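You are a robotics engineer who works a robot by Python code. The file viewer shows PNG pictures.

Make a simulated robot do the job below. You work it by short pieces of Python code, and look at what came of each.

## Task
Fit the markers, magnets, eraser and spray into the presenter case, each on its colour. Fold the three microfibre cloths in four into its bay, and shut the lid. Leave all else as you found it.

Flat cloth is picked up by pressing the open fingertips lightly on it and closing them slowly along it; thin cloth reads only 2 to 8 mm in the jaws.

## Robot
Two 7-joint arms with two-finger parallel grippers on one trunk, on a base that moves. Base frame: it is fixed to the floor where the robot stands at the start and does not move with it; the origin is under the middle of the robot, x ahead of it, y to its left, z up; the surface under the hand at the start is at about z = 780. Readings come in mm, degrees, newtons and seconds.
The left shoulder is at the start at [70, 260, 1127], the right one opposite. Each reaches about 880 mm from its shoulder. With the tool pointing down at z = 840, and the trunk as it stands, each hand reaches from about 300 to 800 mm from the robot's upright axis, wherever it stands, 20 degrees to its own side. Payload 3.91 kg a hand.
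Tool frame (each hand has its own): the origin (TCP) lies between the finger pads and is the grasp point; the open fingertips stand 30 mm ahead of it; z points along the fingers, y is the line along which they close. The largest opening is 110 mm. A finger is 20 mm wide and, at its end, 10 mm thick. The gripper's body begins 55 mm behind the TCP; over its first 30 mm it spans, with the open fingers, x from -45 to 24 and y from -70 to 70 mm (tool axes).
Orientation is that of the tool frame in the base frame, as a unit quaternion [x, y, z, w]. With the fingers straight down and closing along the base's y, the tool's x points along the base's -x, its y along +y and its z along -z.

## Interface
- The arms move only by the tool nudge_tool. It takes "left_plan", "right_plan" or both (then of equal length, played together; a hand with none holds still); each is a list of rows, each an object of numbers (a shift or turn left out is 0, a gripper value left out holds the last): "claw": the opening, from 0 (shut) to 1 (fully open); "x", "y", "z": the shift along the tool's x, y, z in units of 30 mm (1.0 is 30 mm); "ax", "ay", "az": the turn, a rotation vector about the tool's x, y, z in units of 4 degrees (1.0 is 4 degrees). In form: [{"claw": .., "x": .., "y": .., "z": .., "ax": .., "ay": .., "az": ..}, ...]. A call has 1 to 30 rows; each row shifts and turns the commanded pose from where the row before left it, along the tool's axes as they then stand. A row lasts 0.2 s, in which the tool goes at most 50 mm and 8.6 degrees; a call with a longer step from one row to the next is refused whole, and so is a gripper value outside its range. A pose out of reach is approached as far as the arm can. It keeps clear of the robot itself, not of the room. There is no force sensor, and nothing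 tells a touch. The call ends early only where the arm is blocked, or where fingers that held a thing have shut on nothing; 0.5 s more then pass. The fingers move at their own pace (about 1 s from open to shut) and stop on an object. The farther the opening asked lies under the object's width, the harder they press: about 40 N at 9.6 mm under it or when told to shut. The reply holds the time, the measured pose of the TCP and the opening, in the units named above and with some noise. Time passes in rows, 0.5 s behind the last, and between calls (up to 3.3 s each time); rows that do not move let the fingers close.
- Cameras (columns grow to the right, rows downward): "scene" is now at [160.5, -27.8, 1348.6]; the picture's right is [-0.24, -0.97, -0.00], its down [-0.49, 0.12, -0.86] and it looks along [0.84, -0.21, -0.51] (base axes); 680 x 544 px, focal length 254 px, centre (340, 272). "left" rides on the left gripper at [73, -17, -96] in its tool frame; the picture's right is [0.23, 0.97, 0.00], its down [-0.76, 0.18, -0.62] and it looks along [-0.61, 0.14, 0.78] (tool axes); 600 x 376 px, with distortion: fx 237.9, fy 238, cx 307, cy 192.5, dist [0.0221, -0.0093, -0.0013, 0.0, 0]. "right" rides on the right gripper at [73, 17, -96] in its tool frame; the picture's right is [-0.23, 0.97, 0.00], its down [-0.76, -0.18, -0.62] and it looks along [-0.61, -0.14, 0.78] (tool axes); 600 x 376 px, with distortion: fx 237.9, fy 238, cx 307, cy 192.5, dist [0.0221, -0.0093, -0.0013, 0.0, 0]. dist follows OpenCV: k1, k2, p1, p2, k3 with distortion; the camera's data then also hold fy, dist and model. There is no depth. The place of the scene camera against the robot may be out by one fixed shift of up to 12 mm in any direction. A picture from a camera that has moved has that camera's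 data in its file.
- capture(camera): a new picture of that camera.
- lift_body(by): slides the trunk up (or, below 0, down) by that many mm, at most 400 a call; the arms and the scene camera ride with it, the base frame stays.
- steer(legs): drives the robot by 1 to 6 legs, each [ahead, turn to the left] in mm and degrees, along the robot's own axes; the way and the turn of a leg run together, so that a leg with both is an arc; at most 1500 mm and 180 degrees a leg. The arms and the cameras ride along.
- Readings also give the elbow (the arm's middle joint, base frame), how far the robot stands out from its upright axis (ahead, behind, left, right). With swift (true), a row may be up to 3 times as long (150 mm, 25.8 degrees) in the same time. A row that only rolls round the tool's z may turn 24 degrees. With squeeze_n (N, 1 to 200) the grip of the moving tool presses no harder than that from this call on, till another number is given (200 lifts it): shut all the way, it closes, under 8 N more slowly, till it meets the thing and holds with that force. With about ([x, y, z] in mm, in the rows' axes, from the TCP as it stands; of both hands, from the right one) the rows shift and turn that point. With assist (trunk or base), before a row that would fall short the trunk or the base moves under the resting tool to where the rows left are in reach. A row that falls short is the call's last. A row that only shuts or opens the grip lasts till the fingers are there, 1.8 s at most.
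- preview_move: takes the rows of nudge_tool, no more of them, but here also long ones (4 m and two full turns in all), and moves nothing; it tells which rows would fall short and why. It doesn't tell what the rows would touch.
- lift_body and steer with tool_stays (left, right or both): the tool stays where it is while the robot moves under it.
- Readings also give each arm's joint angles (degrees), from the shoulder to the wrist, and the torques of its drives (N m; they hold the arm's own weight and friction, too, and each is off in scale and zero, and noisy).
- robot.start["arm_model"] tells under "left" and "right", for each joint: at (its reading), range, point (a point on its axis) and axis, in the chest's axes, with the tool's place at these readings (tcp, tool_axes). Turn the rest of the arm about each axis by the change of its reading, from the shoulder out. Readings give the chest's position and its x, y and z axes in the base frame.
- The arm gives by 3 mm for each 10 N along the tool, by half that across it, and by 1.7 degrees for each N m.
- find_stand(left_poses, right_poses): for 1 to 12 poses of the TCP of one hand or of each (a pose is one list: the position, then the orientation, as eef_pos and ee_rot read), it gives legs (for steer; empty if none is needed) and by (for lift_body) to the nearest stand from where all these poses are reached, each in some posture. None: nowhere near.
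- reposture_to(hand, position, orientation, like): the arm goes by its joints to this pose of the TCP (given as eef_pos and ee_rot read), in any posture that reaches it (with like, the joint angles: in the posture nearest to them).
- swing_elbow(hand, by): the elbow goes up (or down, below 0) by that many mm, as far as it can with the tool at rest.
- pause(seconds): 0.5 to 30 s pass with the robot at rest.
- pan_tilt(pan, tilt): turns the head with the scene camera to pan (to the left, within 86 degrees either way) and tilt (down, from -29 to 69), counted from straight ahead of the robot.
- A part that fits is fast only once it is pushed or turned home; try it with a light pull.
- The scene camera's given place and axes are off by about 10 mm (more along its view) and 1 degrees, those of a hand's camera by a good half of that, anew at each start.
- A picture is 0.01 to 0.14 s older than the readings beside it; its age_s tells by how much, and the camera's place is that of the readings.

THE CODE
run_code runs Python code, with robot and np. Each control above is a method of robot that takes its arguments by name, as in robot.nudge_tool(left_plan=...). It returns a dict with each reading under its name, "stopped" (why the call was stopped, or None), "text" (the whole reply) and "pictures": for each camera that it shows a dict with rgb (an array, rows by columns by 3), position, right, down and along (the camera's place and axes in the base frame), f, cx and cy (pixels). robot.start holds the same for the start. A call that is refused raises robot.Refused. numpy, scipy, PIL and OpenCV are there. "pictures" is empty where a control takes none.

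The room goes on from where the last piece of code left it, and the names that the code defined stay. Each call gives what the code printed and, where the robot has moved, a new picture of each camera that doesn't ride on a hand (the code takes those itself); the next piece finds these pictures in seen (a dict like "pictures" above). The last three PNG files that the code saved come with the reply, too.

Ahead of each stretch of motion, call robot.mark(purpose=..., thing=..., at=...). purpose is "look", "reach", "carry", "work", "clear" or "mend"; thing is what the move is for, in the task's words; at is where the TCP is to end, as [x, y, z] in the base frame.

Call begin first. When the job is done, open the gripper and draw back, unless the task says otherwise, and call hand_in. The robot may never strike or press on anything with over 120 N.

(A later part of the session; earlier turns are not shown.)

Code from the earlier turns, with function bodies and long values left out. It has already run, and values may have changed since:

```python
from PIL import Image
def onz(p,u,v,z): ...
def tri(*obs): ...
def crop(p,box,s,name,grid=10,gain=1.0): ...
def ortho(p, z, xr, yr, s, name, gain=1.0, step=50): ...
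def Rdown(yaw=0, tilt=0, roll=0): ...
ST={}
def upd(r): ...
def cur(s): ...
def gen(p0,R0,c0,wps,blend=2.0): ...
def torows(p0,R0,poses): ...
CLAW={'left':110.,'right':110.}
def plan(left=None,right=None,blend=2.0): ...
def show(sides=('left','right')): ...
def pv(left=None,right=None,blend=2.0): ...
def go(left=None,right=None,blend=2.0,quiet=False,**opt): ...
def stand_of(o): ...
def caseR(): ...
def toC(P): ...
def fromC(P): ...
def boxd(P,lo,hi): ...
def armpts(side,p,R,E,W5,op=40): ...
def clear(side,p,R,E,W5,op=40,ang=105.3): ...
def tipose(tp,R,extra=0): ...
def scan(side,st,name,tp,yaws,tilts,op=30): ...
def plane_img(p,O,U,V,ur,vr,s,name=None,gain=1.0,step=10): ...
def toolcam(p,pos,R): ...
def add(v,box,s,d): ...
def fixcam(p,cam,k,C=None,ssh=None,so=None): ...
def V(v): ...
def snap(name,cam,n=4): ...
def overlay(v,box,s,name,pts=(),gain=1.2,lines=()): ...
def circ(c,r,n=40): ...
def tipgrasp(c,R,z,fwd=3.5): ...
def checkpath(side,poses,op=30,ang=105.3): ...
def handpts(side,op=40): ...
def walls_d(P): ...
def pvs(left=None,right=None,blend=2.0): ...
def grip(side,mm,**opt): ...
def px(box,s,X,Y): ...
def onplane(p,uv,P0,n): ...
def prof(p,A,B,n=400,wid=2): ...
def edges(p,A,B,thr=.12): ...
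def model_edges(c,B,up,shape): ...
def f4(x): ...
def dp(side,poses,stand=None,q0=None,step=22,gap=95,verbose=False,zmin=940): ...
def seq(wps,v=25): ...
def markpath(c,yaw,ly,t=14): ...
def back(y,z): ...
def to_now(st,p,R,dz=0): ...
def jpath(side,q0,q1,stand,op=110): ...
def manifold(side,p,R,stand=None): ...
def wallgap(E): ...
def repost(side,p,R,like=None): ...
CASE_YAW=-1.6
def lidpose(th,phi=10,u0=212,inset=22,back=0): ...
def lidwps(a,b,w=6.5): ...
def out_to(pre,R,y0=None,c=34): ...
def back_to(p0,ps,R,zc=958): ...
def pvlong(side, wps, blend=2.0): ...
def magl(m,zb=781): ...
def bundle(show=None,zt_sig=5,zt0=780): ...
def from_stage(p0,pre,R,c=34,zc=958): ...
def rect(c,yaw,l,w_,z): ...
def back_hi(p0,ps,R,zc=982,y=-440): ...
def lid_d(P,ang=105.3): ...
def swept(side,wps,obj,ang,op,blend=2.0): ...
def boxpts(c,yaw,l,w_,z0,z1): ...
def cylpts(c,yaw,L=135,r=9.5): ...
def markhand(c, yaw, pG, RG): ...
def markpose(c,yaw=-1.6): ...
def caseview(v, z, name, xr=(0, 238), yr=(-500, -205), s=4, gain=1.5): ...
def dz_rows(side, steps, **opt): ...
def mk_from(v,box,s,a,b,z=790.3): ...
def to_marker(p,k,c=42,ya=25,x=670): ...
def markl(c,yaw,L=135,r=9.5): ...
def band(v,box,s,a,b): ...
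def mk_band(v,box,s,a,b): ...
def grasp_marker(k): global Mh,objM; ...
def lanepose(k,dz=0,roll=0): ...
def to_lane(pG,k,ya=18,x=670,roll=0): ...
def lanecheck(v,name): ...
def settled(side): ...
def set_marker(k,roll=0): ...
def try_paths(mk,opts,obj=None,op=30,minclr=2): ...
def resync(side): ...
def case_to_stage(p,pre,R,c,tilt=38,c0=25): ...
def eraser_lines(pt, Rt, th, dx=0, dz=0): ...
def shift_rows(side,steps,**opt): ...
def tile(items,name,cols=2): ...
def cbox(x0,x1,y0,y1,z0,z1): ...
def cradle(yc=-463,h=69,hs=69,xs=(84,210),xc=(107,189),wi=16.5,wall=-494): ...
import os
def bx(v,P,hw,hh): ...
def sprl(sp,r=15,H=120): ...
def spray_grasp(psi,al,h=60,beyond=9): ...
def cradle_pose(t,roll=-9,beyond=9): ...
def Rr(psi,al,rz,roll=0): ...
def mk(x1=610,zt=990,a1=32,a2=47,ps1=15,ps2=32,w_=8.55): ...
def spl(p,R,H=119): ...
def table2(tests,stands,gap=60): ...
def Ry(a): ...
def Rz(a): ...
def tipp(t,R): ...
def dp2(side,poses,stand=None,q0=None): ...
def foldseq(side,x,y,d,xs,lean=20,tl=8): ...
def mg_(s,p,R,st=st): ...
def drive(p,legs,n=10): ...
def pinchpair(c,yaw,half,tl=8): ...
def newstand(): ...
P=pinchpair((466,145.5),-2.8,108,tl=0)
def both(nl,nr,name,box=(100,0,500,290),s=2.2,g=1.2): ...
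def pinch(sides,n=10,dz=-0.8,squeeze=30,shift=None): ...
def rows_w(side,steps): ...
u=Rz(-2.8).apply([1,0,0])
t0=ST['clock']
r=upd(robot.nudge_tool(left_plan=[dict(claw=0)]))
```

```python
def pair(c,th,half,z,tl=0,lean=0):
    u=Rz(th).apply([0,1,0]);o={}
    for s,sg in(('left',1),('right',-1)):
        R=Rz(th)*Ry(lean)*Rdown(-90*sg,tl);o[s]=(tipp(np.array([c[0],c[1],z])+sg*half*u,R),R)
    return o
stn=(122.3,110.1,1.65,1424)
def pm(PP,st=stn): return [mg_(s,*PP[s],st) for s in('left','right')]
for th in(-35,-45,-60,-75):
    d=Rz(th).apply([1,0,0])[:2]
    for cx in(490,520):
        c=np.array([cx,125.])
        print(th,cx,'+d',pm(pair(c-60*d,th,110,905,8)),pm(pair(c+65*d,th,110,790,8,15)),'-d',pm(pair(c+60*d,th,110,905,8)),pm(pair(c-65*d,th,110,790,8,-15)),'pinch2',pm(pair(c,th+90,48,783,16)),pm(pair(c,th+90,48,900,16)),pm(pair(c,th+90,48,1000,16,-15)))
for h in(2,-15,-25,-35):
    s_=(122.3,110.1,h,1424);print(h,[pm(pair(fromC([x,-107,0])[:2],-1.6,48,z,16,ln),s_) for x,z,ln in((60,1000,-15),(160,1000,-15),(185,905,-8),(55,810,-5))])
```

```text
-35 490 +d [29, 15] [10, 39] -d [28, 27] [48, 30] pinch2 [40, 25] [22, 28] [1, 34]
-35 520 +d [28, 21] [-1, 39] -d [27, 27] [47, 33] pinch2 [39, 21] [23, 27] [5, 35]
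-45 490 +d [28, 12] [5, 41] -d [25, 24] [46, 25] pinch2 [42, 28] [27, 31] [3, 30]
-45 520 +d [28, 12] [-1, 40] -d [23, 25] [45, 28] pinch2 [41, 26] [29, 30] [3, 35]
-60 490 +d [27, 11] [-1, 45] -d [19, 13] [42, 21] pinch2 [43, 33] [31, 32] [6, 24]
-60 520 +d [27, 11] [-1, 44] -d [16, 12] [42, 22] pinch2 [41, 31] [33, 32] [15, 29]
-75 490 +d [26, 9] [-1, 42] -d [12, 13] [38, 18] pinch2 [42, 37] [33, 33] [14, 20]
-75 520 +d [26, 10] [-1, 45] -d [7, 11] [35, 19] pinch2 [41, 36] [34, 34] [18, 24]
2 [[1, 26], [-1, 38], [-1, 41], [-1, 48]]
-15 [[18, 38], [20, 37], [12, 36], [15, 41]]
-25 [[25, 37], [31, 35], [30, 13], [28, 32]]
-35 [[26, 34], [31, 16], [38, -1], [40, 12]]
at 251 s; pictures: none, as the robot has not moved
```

```python
for s in('left','right'): resync(s)
tips={s:cur(s)[0]+30*cur(s)[1].as_matrix()[:,2] for s in('left','right')}
c0=(tips['left']+tips['right'])[:2]/2;dv=tips['left']-tips['right'];half=np.linalg.norm(dv[:2])/2;th0=np.degrees(np.arctan2(-dv[0],dv[1]));print(c0,half,th0)
def pairwps(keys,**kw):
    W={'left':[],'right':[]};prev=None
    for k in keys:
        k=dict(k);v=k.pop('v',30);n=k.pop('n',0);cl=k.pop('claw',None);PP=pair(**k)
        if prev is None: prev={s:cur(s) for s in W}
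        T=max([n]+[np.linalg.norm(PP[s][0]-prev[s][0])/v for s in W]+[np.degrees((prev[s][1].inv()*PP[s][1]).magnitude())/7.5 for s in W])
        for s in W:
            w=dict(p=PP[s][0],R=PP[s][1],v=49,w=8.5,n=T)
            if cl is not None: w['c']=cl
            W[s].append(w)
        prev=PP
    return W
TH=-45;d=Rz(TH).apply([1,0,0])[:2];cS=np.array([512.,118]);H=half+1.5
K1=[dict(c=c0,th=th0,half=half+.5,z=850,v=20),dict(c=c0+[12,-8],th=th0-8,half=H,z=898,tl=3,v=24),dict(c=cS+60*d,th=TH,half=H,z=905,tl=8,v=26)]
K2=[dict(c=cS+35*d,th=TH,half=H,z=880,tl=8,lean=-4,v=20),dict(c=cS-62*d,th=TH,half=H,z=797,tl=8,lean=-22,v=24),dict(c=cS-74*d,th=TH,half=H,z=790,tl=8,lean=-25,v=14)]
print(pvs(**pairwps(K1+K2)))
W=pairwps(K1);t=pvs(**W);print(t);assert 'every row' in t
robot.mark(purpose='work',thing='pink cloth',at=[float(v) for v in W['right'][-1]['p']])
go(**W)
both('L22','R58','a.png',box=(0,0,600,290),s=2)
snap('S15','scene');crop(V('S15'),(230,220,450,400),5,'b.png')
```

```text
[471.09762791 145.03347228] 107.59351428495006 -5.95186499442824
23 right hand would fall short: row 22 (row 22: the arm would meet the robot's body; short by 11.0 mm and 2.0 degrees; another posture of the arm reaches the last pose)
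14 every row is in reach
left rows 14 miss [-1.3, 1.6, -1.0] 0.28
right rows 14 miss [1.3, 0.7, -1.0] 0.26
left p [633.2, 157.3, 933.7] z [-0.096, -0.102, -0.99] y [0.708, -0.706, 0.005] open 2.6 
   q [69.7, 1.9, -102.4, 61.9, -66.8, -4.2, 13.1] el [538.0, 365.0, 1286.0] 
   tq [22.97, -3.57, 6.07, 1.25, 0.22, -0.08, 0.02]
right p [475.6, -3.8, 933.7] z [0.097, 0.1, -0.99] y [-0.705, 0.709, 0.003] open 2.7 
   q [63.7, 22.0, -108.0, 114.7, -67.5, -39.4, 134.6] el [523.1, -253.0, 1255.0] 
   tq [19.77, 0.91, 5.63, 1.91, 0.08, 0.09, 0.03]
t 254.1 base [119.9, 110.2, 1.7] chest [122.4, 110.8, 1423.6] stopped None
at 255 s; pictures: scene, a.png, b.png
```

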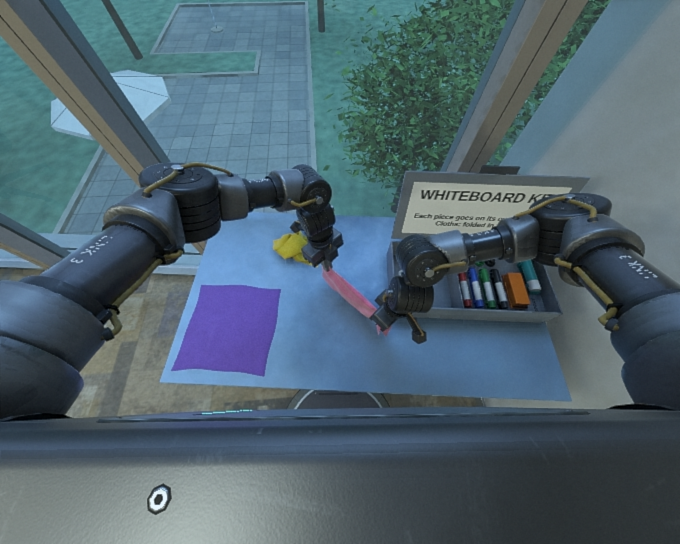

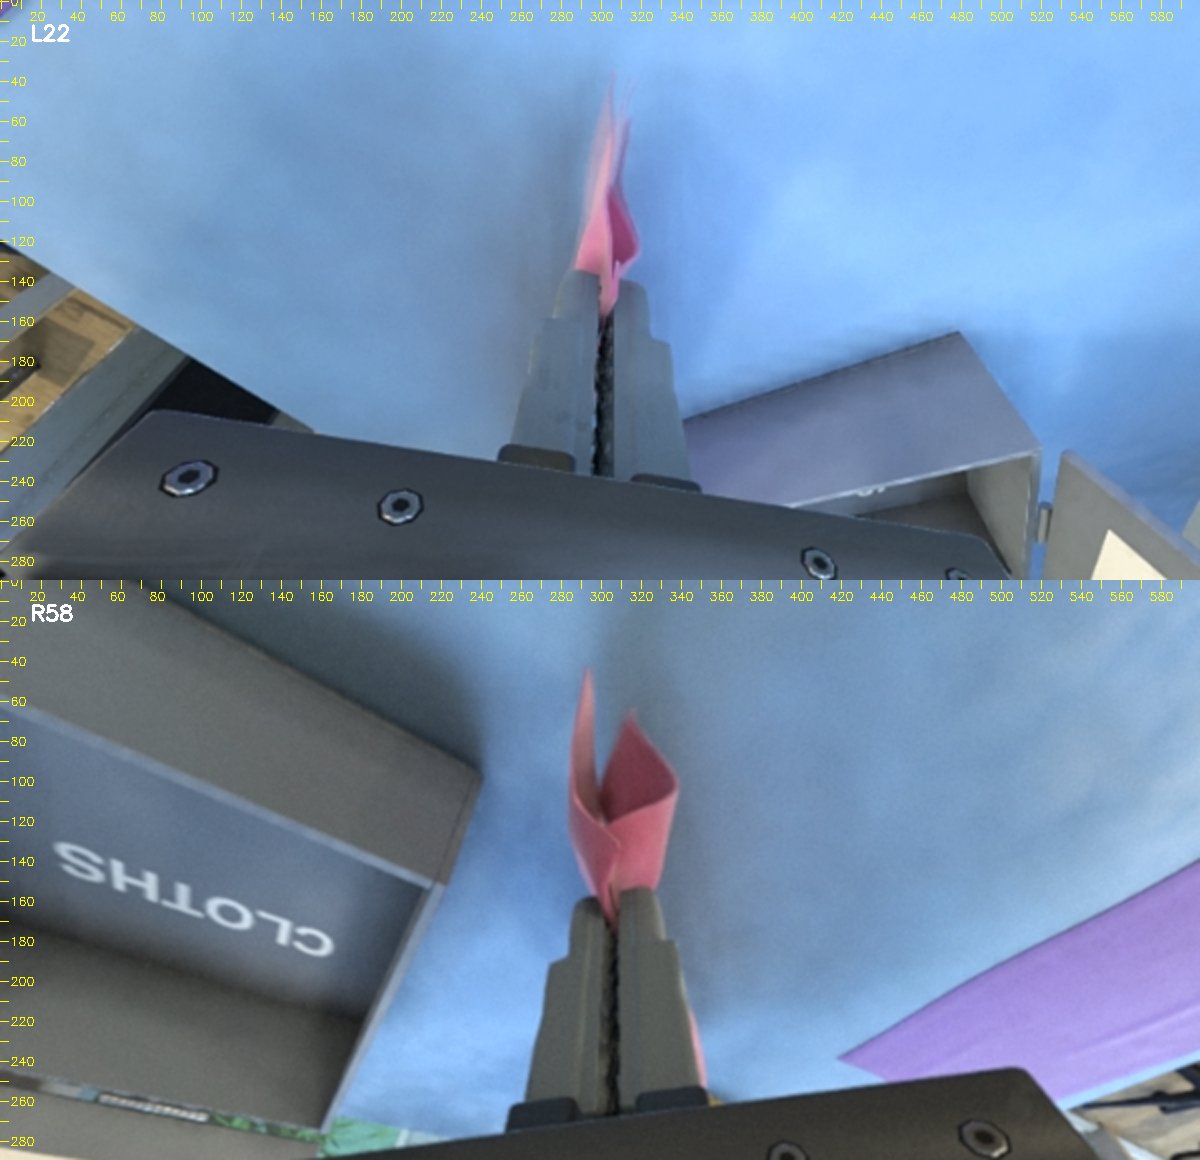

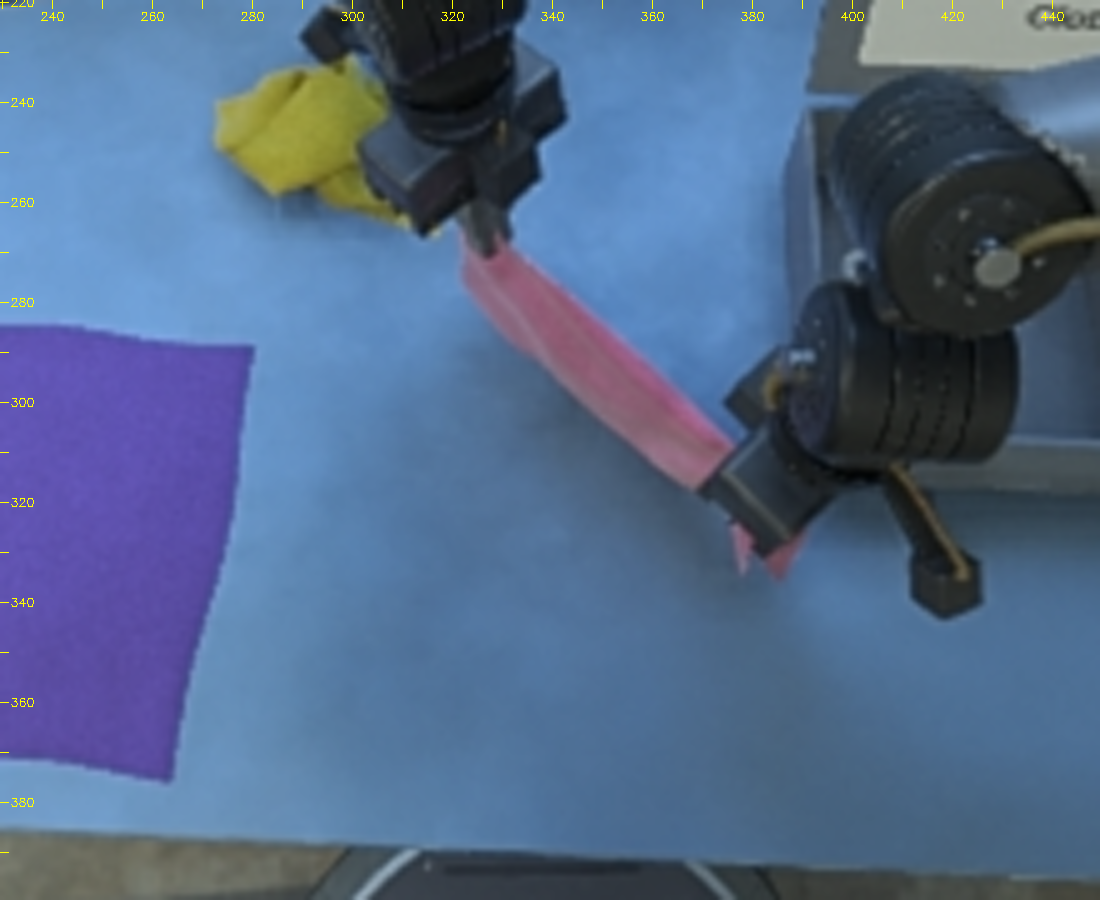

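```python
for s in('left','right'): resync(s)
ok=None
for ln,sh in((-22,(22,0)),(-18,(15,0)),(-14,(15,0)),(-10,(10,0))):
    sh=np.array(sh)
    K2=[dict(c=cS+32*d+sh*.3,th=TH,half=H,z=880,tl=8,lean=-3,v=20),dict(c=cS-66*d+sh,th=TH,half=H,z=797,tl=8,lean=ln*.85,v=24),dict(c=cS-82*d+sh,th=TH,half=H,z=789,tl=8,lean=ln,v=14)]
    W=pairwps(K2);t=pvs(**W);print(ln,sh,t)
    if 'every row' in t: ok=W;break
assert ok
robot.mark(purpose='work',thing='pink cloth',at=[float(v) for v in W['right'][-1]['p']])
go(**W)
both('L23','R59','a.png',box=(0,0,600,290),s=2)
snap('S16','scene');ortho(V('S16'),783,(300,740),(-100,400),2,'b.png')
```

```text
-22 [22  0] 11 every row is in reach
left rows 11 miss [0.4, 2.0, 0.4] 0.3
right rows 11 miss [0.7, 0.3, -0.4] 0.14
left p [548.6, 265.9, 816.9] z [0.163, -0.363, -0.917] y [0.652, -0.658, 0.376] open 2.6 
   q [51.9, 29.7, -108.7, 85.1, -24.2, -19.9, -8.7] el [444.0, 542.0, 1204.0] 
   tq [17.57, 1.95, 5.95, 2.55, 0.91, -0.3, 0.0]
right p [388.8, 104.1, 816.1] z [0.359, -0.165, -0.919] y [-0.656, 0.656, -0.374] open 2.7 
   q [44.5, -14.5, -124.6, 78.6, -83.4, -56.6, 158.8] el [436.0, -22.0, 1155.0] 
   tq [13.06, -11.26, 3.63, 2.51, -0.81, 0.29, 0.01]
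t 258.0 base [119.9, 110.2, 1.7] chest [122.2, 110.4, 1423.7] stopped None
at 258 s; pictures: scene, a.png, b.png
```

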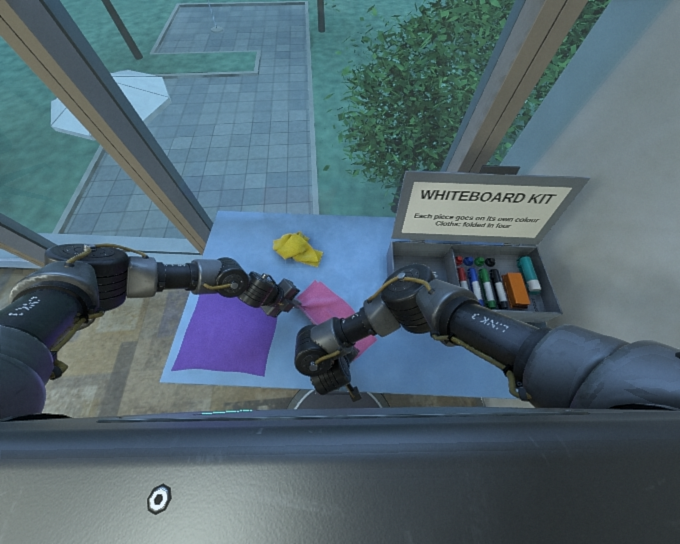

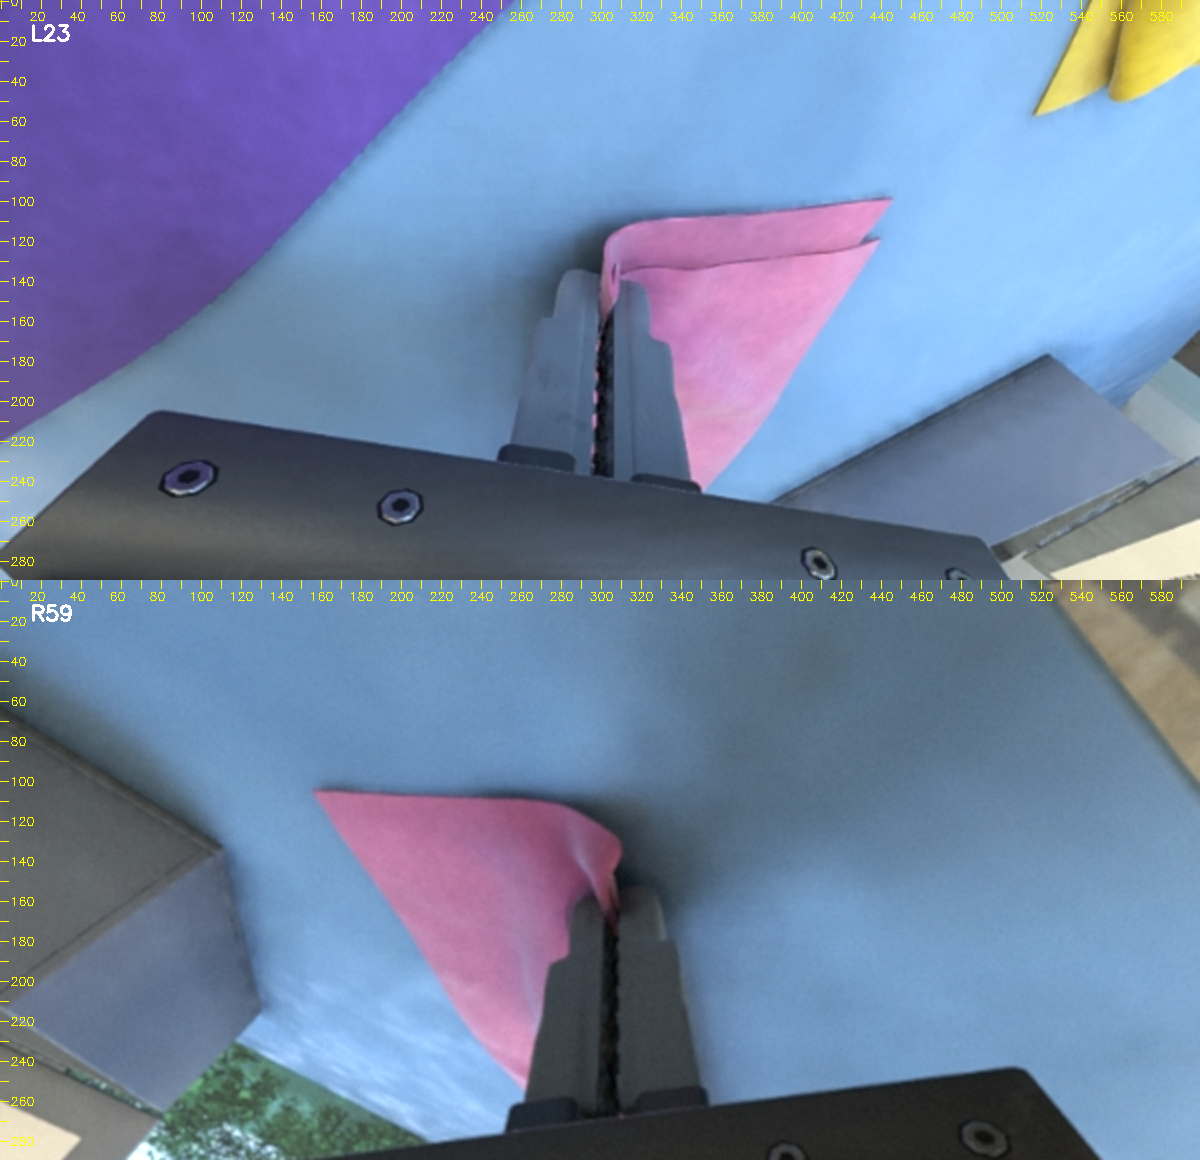

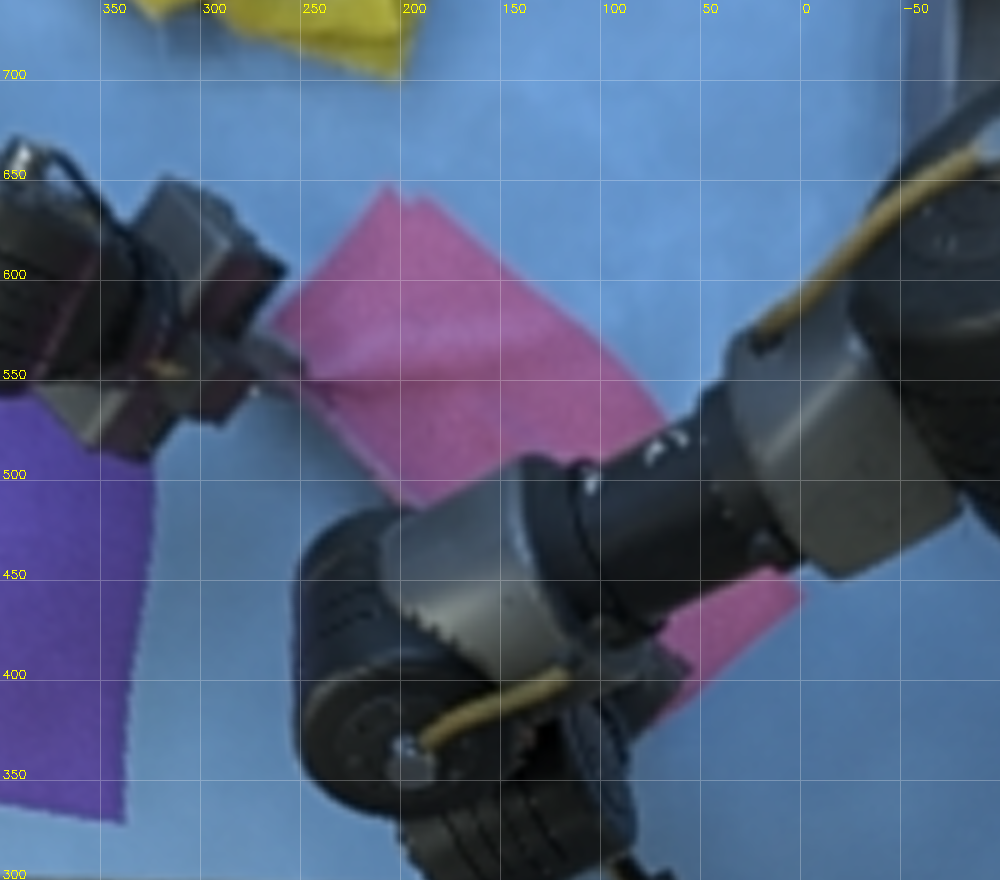

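```python
for s in('left','right'): resync(s)
ce=cS-82*d+sh;c2=np.array([494.,149])
def mkrel(back=16,ln=-16):
    return [dict(c=ce-back*d,th=TH,half=H,z=822,tl=8,lean=ln,v=20),dict(c=ce+[8,-8],th=TH+14,half=H,z=872,tl=10,lean=-4,claw=50,v=36),dict(c=c2,th=45,half=72,z=880,tl=16,claw=70,v=44)]
for o in[dict(),dict(back=12,ln=-12),dict(back=8,ln=-8)]:
    W=pairwps(mkrel(**o));t=pvs(**W);print(o,t)
    if 'every row' in t: break
assert 'every row' in t
robot.mark(purpose='clear',thing='pink cloth',at=[float(v) for v in W['right'][0]['p']])
grip(['left','right'],26)
robot.mark(purpose='reach',thing='pink cloth',at=[float(v) for v in pair(c2,45,48,783,16)['right'][0]])
W=pairwps(mkrel(**o));go(**W)
both('L24','R60','a.png',box=(0,0,600,290),s=2)
snap('S17','scene');ortho(V('S17'),783,(300,740),(-100,400),2,'b.png')
```

```text
{} 17 every row is in reach
grip {'left': 25.3, 'right': 24.7} None
left rows 17 miss [0.2, -1.0, -1.0] 0.41
right rows 17 miss [-2.4, 1.6, -1.4] 0.45
left p [437.4, 204.8, 907.8] z [0.194, -0.189, -0.963] y [0.704, 0.711, 0.002] open 69.5 
   q [47.3, 22.7, -96.0, 114.4, -66.8, -55.2, 120.9] el [444.0, 497.0, 1176.0] 
   tq [14.26, -0.92, 5.49, 5.28, 0.54, -0.22, 0.06]
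right p [548.4, 93.8, 907.4] z [-0.191, 0.201, -0.961] y [-0.707, -0.708, -0.008] open 69.7 
   q [75.9, 3.9, -126.2, 82.7, -41.8, 3.2, 36.0] el [563.0, -138.0, 1313.0] 
   tq [25.28, -1.38, 5.62, 0.52, 0.17, 0.1, 0.07]
t 262.6 base [119.9, 110.2, 1.7] chest [122.5, 110.2, 1422.8] stopped None
at 263 s; pictures: scene, a.png, b.png
```

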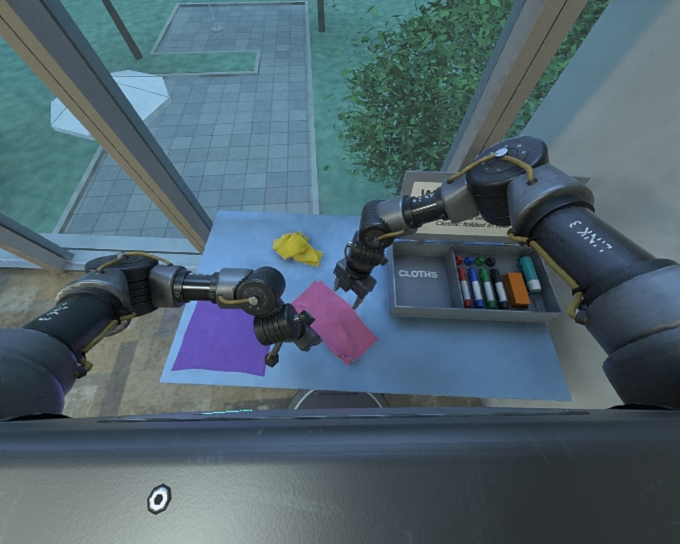

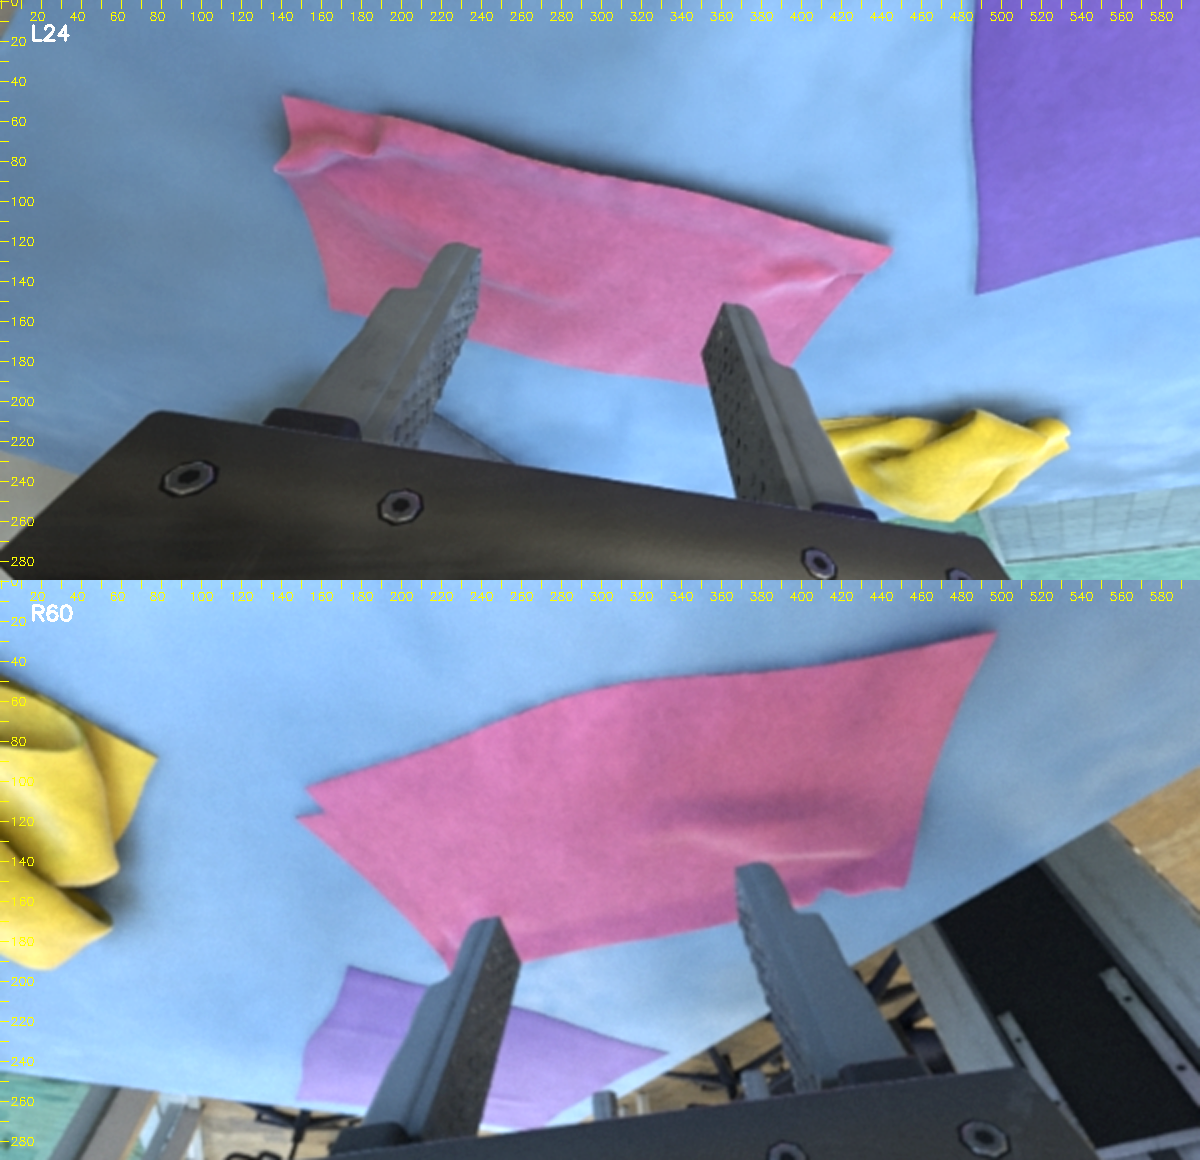

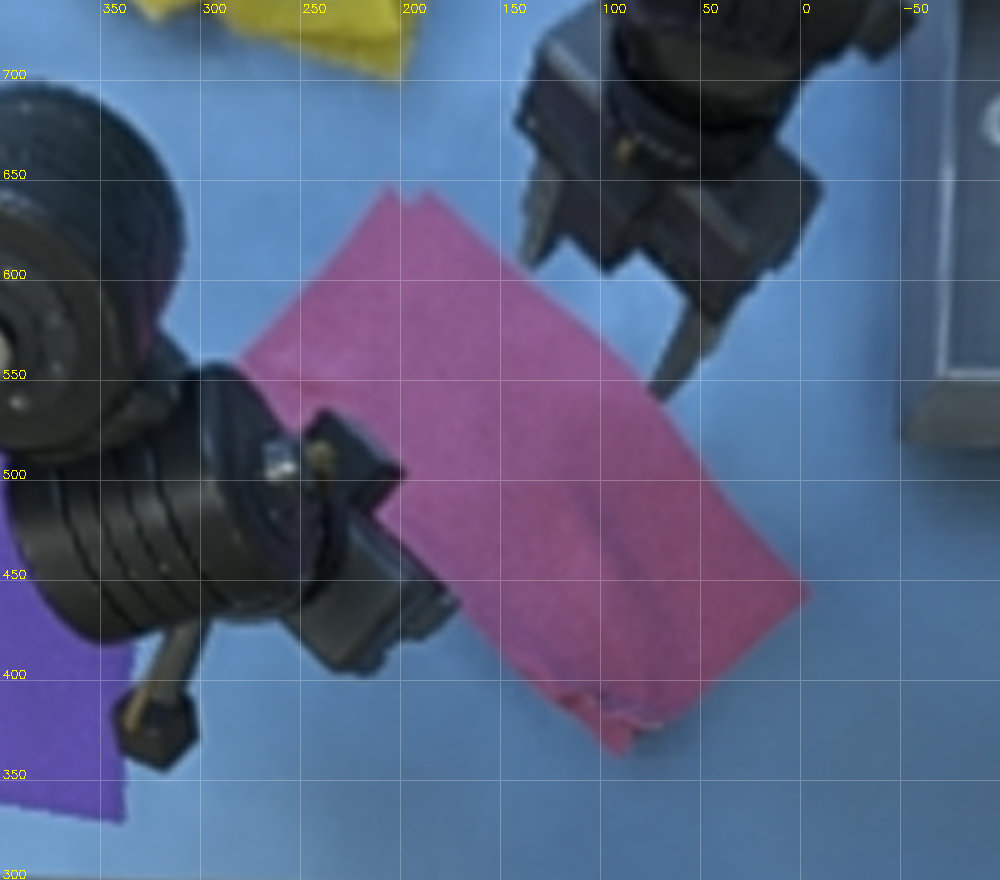

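```python
def pairview(vs,c,th,name,z=784,lr=170,wr=100,s=3.2,gain=1.15):
    # columns: along the closing direction (th), rows: toward the left hand is up
    U=Rz(th).apply([1,0,0]);Vv=-Rz(th).apply([0,1,0])
    Image.fromarray(np.vstack([plane_img(V(v),[c[0],c[1],z],U,Vv,(-lr,lr),(-wr,wr),s,None,gain,20) for v in vs])).save(name)
pairview(['L24','R60'],c2,45,'a.png')
for v,uv in(('L24',(141,47)),('R60',(452,153)),('L24',(446,124)),('L24',(165,153)),('R60',(497,26))): print(v,onz(V(v),*uv,783).round(1))
print(tri((V('L24'),141,47),(V('R60'),452,153)),tri((V('L24'),164,153),(V('R60'),497,26)))
```

```text
L24 [361.6  89.7 783. ]
R60 [343.5  84.3 783. ]
L24 [557.5 287.9 783. ]
L24 [444.   -9.4 783. ]
R60 [442.   -9.3 783. ]
(array([357.7,  85.6, 786.8]), [6.9, 6.9]) (array([443. ,  -9.2, 784. ]), [0.0, 0.0])
at 263 s; pictures: a.png
```

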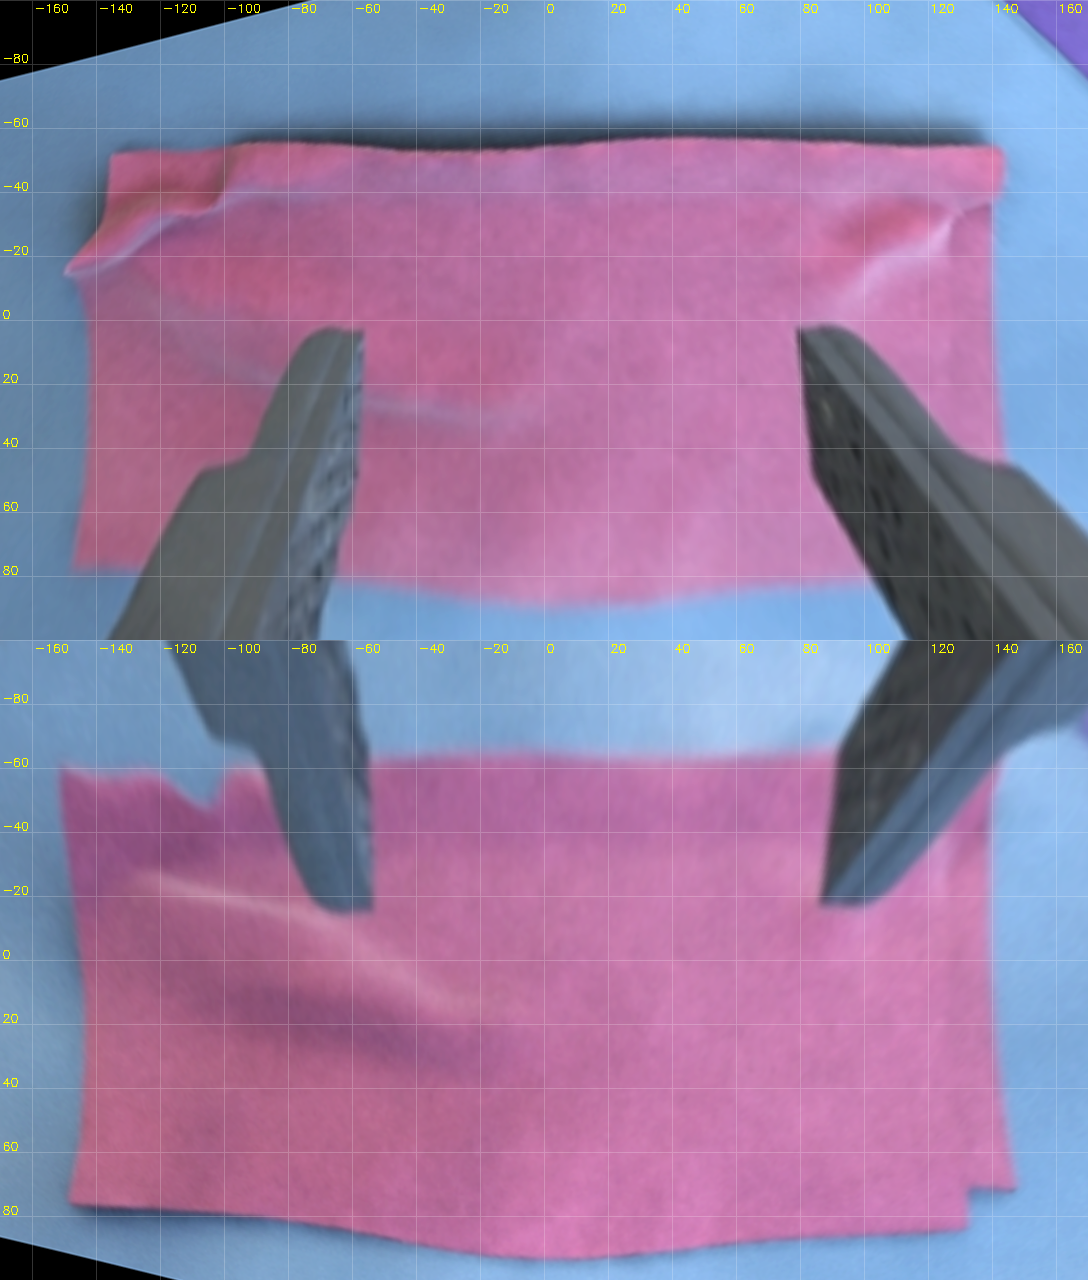

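```python
for s in('left','right'): resync(s)
U2=Rz(45).apply([1,0,0])[:2];V2=-Rz(45).apply([0,1,0])[:2]
cp=c2-2*U2+9*V2;H2=41;TL=11
zt=779.3+10*np.sin(np.radians(TL))
W=pairwps([dict(c=cp,th=45,half=H2,z=zt+24,tl=TL,v=36),dict(c=cp,th=45,half=H2,z=zt,tl=TL,v=10)]);t=pvs(**W);print(t);assert 'every row' in t
go(**W)
for s in('left','right'): p,R=settled(s);print(s,'tip',(p+30*R.as_matrix()[:,2]).round(1),zt)
robot.mark(purpose='work',thing='pink cloth',at=[float(v) for v in W['right'][-1]['p']])
def pinch(sides,steps=(35,0),squeeze=30):
    t0=ST['clock'];r=upd(robot.nudge_tool(**{s+'_plan':[dict(claw=c/110) for c in steps] for s in sides},squeeze_n=squeeze))
    for s in sides: CLAW[s]=0
    print('pinch',{s:(ST[s+'_opening'],ST[s+'_eef_pos']) for s in sides},r['stopped'],round(ST['clock']-t0,1))
pinch(['left','right'])
both('L25','R61','a.png',box=(0,0,600,290),s=2)
pairview(['L25','R61'],cp,45,'b.png')
```

```text
7 every row is in reach
left rows 7 miss [-1.1, 0.7, 2.3] 0.23
right rows 7 miss [0.1, 1.3, 2.9] 0.09
left p [464.8, 175.0, 813.0] z [0.138, -0.135, -0.981] y [0.709, 0.706, 0.003] open 69.5 
   q [42.6, 15.6, -98.4, 88.7, -48.6, -47.3, 97.9] el [431.0, 451.0, 1146.0] 
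   tq [12.83, -1.95, 4.21, 4.3, 0.34, 0.24, -0.01]
right p [532.1, 109.5, 813.6] z [-0.136, 0.134, -0.982] y [-0.707, -0.707, 0.002] open 69.7 
   q [61.4, -2.4, -123.5, 63.8, -44.8, -2.9, 26.2] el [521.0, -97.0, 1228.0] 
   tq [19.81, -3.33, 3.42, -0.13, -0.32, -0.15, -0.04]
t 264.4 base [119.9, 110.2, 1.7] chest [120.8, 110.2, 1423.9] stopped None
left tip [469.3 170.4 783.5] 781.2080899537654
right tip [527.6 112.4 784.3] 781.2080899537654
pinch {'left': (7.8, [464.9, 175.0, 813.1]), 'right': (3.7, [531.5, 109.3, 813.6])} None 6.8
at 271 s; pictures: scene, a.png, b.png
```

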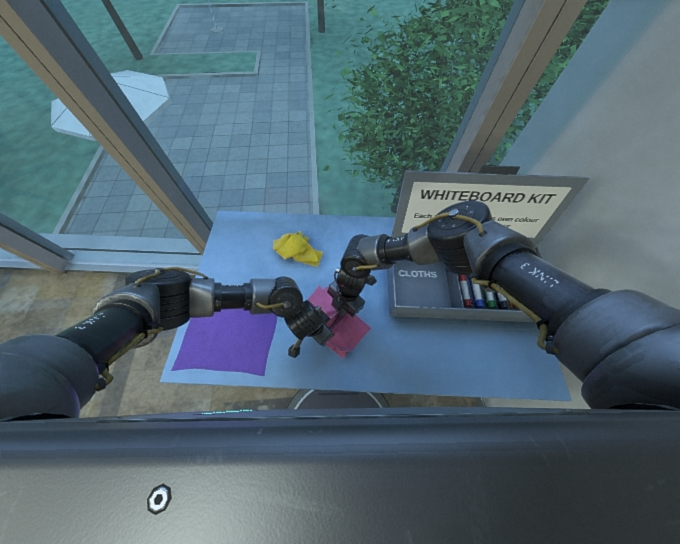

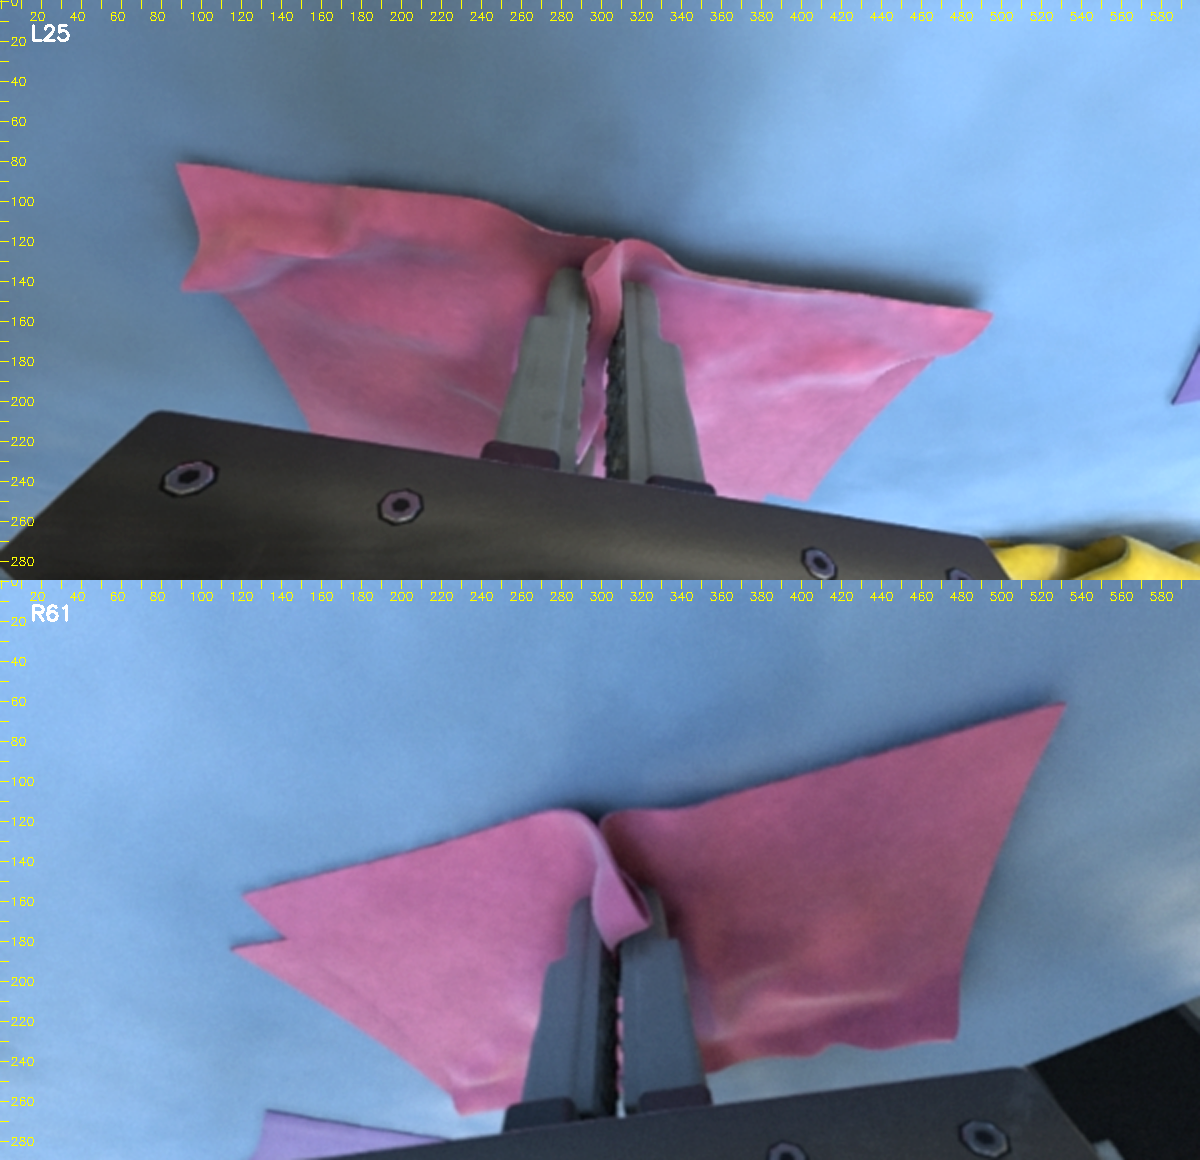

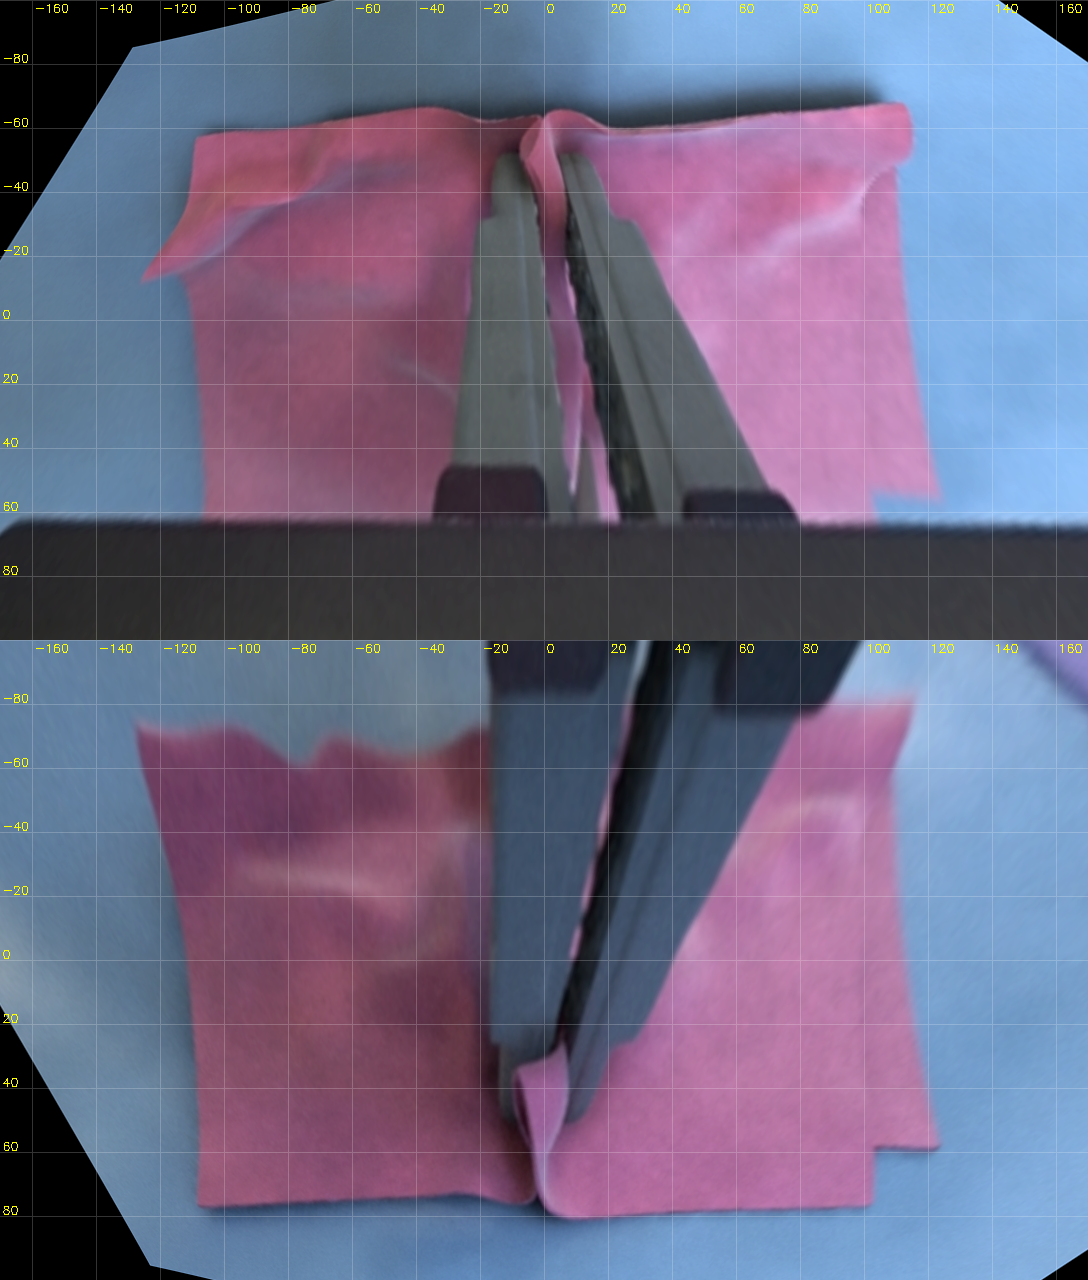

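```python
def pairseq(keys,start=None):
    # dense world poses for both hands, independent of the robot's state
    out={}
    for s in('left','right'):
        S=[pair(**{k:v for k,v in K.items() if k not in('v','n','claw')})[s] for K in keys]
        out[s]=seq(([start[s]] if start else [])+S)
    return out
def pairclr(SQ,op):
    o={}
    for s,S in SQ.items():
        Hh=handpts(s,op);
        # add points along the edges of the body's lower face
        ex=np.array([(x,y,-55,0) for x in(-45,24) for y in np.linspace(-68,68,18)]+[(x,y,-55,0) for x in np.linspace(-45,24,10) for y in(-68,68)],float);Hh=np.r_[Hh,ex]
        o[s]=np.min([[(lid_d(R.apply(Hh[:,:3])+p)-Hh[:,3]).min(),(walls_d(R.apply(Hh[:,:3])+p)-Hh[:,3]).min()] for p,R,_ in S],0).round(1).tolist()
    return o
def baykeys(yb=-100,floor=785,half=H2+1,tl=TL,L=122,xs=203,xe=74,ze=21):
    C=lambda x:fromC([x,yb,0])[:2];k=dict(th=CASE_YAW,half=half,tl=tl)
    return [dict(c=C(120),z=1005,lean=-15,v=36,**k),dict(c=C(xs-8),z=floor+L+45,lean=-15,v=26,**k),dict(c=C(xs),z=floor+L+6,lean=-15,v=18,**k)],[dict(c=C(xs-28),z=floor+L-18,lean=-14,v=18,**k),dict(c=C(xe+16),z=floor+ze+8,lean=-8,v=22,**k),dict(c=C(xe),z=floor+ze,lean=-8,v=12,**k)]
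KA,KB=baykeys();print(pairclr(pairseq(KA+KB),8))
for s in('left','right'): resync(s)
KL=[dict(c=cp,th=45,half=H2+.5,z=850,tl=TL,v=20),dict(c=cp+[4,-4],th=42,half=H2+1,z=915,tl=TL,lean=-3,v=26),dict(c=(545,95),th=22.4,half=H2+1,z=1005,tl=TL,lean=-15,v=30)]
W=pairwps(KL);print(pvs(**W))
for turn in(-20,-24,-28):
    s_=(122.3,110.1,1.65+turn,1424);cA=np.array([122.3,110.1])+Rz(turn).apply([545-122.3,95-110.1,0])[:2]
    SQ=pairseq([dict(c=cA,th=22.4+turn,half=H2+1,z=1005,tl=TL,lean=-15)]+KA+KB)
    print(turn,cA.round(),[round(dp2(s,SQ[s],s_)[0]) for s in SQ],pairclr(SQ,8))
```

```text
{'left': [38.4, 5.7], 'right': [38.4, 5.7]}
12 every row is in reach
-20 [514. -49.] [16, 28] {'left': [38.7, 5.7], 'right': [38.9, 5.7]}
-24 [502. -76.] [18, 26] {'left': [39.1, 5.7], 'right': [39.1, 5.7]}
-28 [ 488. -102.] [18, 16] {'left': [39.1, 5.7], 'right': [38.8, 5.7]}
at 271 s; pictures: scene
```

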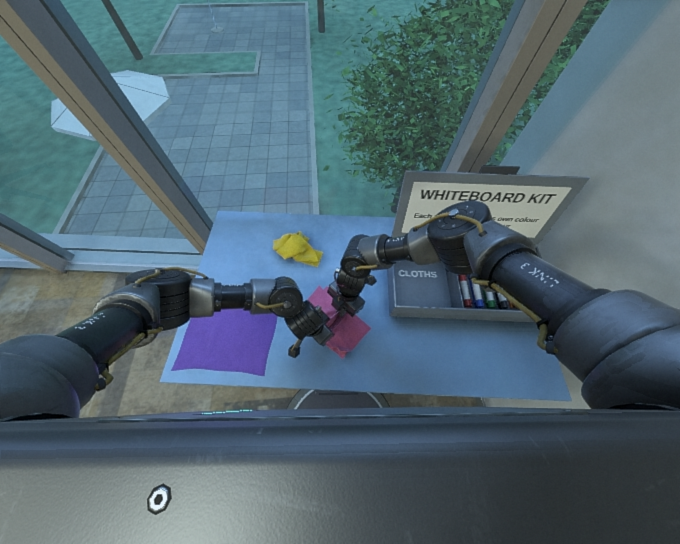

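```python
KL[-1]['z']=1012;W=pairwps(KL);t=pvs(**W);print(t);assert 'every row' in t
robot.mark(purpose='work',thing='pink cloth',at=[float(v) for v in W['right'][-1]['p']])
go(**W)
both('L26','R62','a.png',box=(150,0,450,240),s=2.6)
snap('S18','scene');crop(V('S18'),(270,220,420,360),7,'b.png')
```

```text
12 every row is in reach
left rows 12 miss [0.1, 0.6, -2.4] 0.39
right rows 12 miss [2.9, 1.7, -2.6] 0.36
left p [519.9, 136.8, 1038.0] z [0.302, -0.076, -0.95] y [0.894, 0.369, 0.255] open 7.7 
   q [87.6, -3.6, -117.9, 115.9, -69.7, -31.7, 138.0] el [561.0, 331.9, 1394.0] 
   tq [18.74, -0.86, 6.3, 1.52, -0.15, -0.02, 0.01]
right p [559.0, 49.7, 1037.8] z [0.156, 0.273, -0.949] y [-0.893, -0.371, -0.254] open 3.7 
   q [82.6, 20.5, -110.3, 115.7, -55.6, -25.9, 65.7] el [563.0, -243.0, 1367.0] 
   tq [24.08, -0.17, 6.61, 0.9, 0.07, -0.11, 0.03]
t 274.1 base [119.9, 110.2, 1.7] chest [122.5, 110.5, 1424.4] stopped None
at 275 s; pictures: scene, a.png, b.png
```

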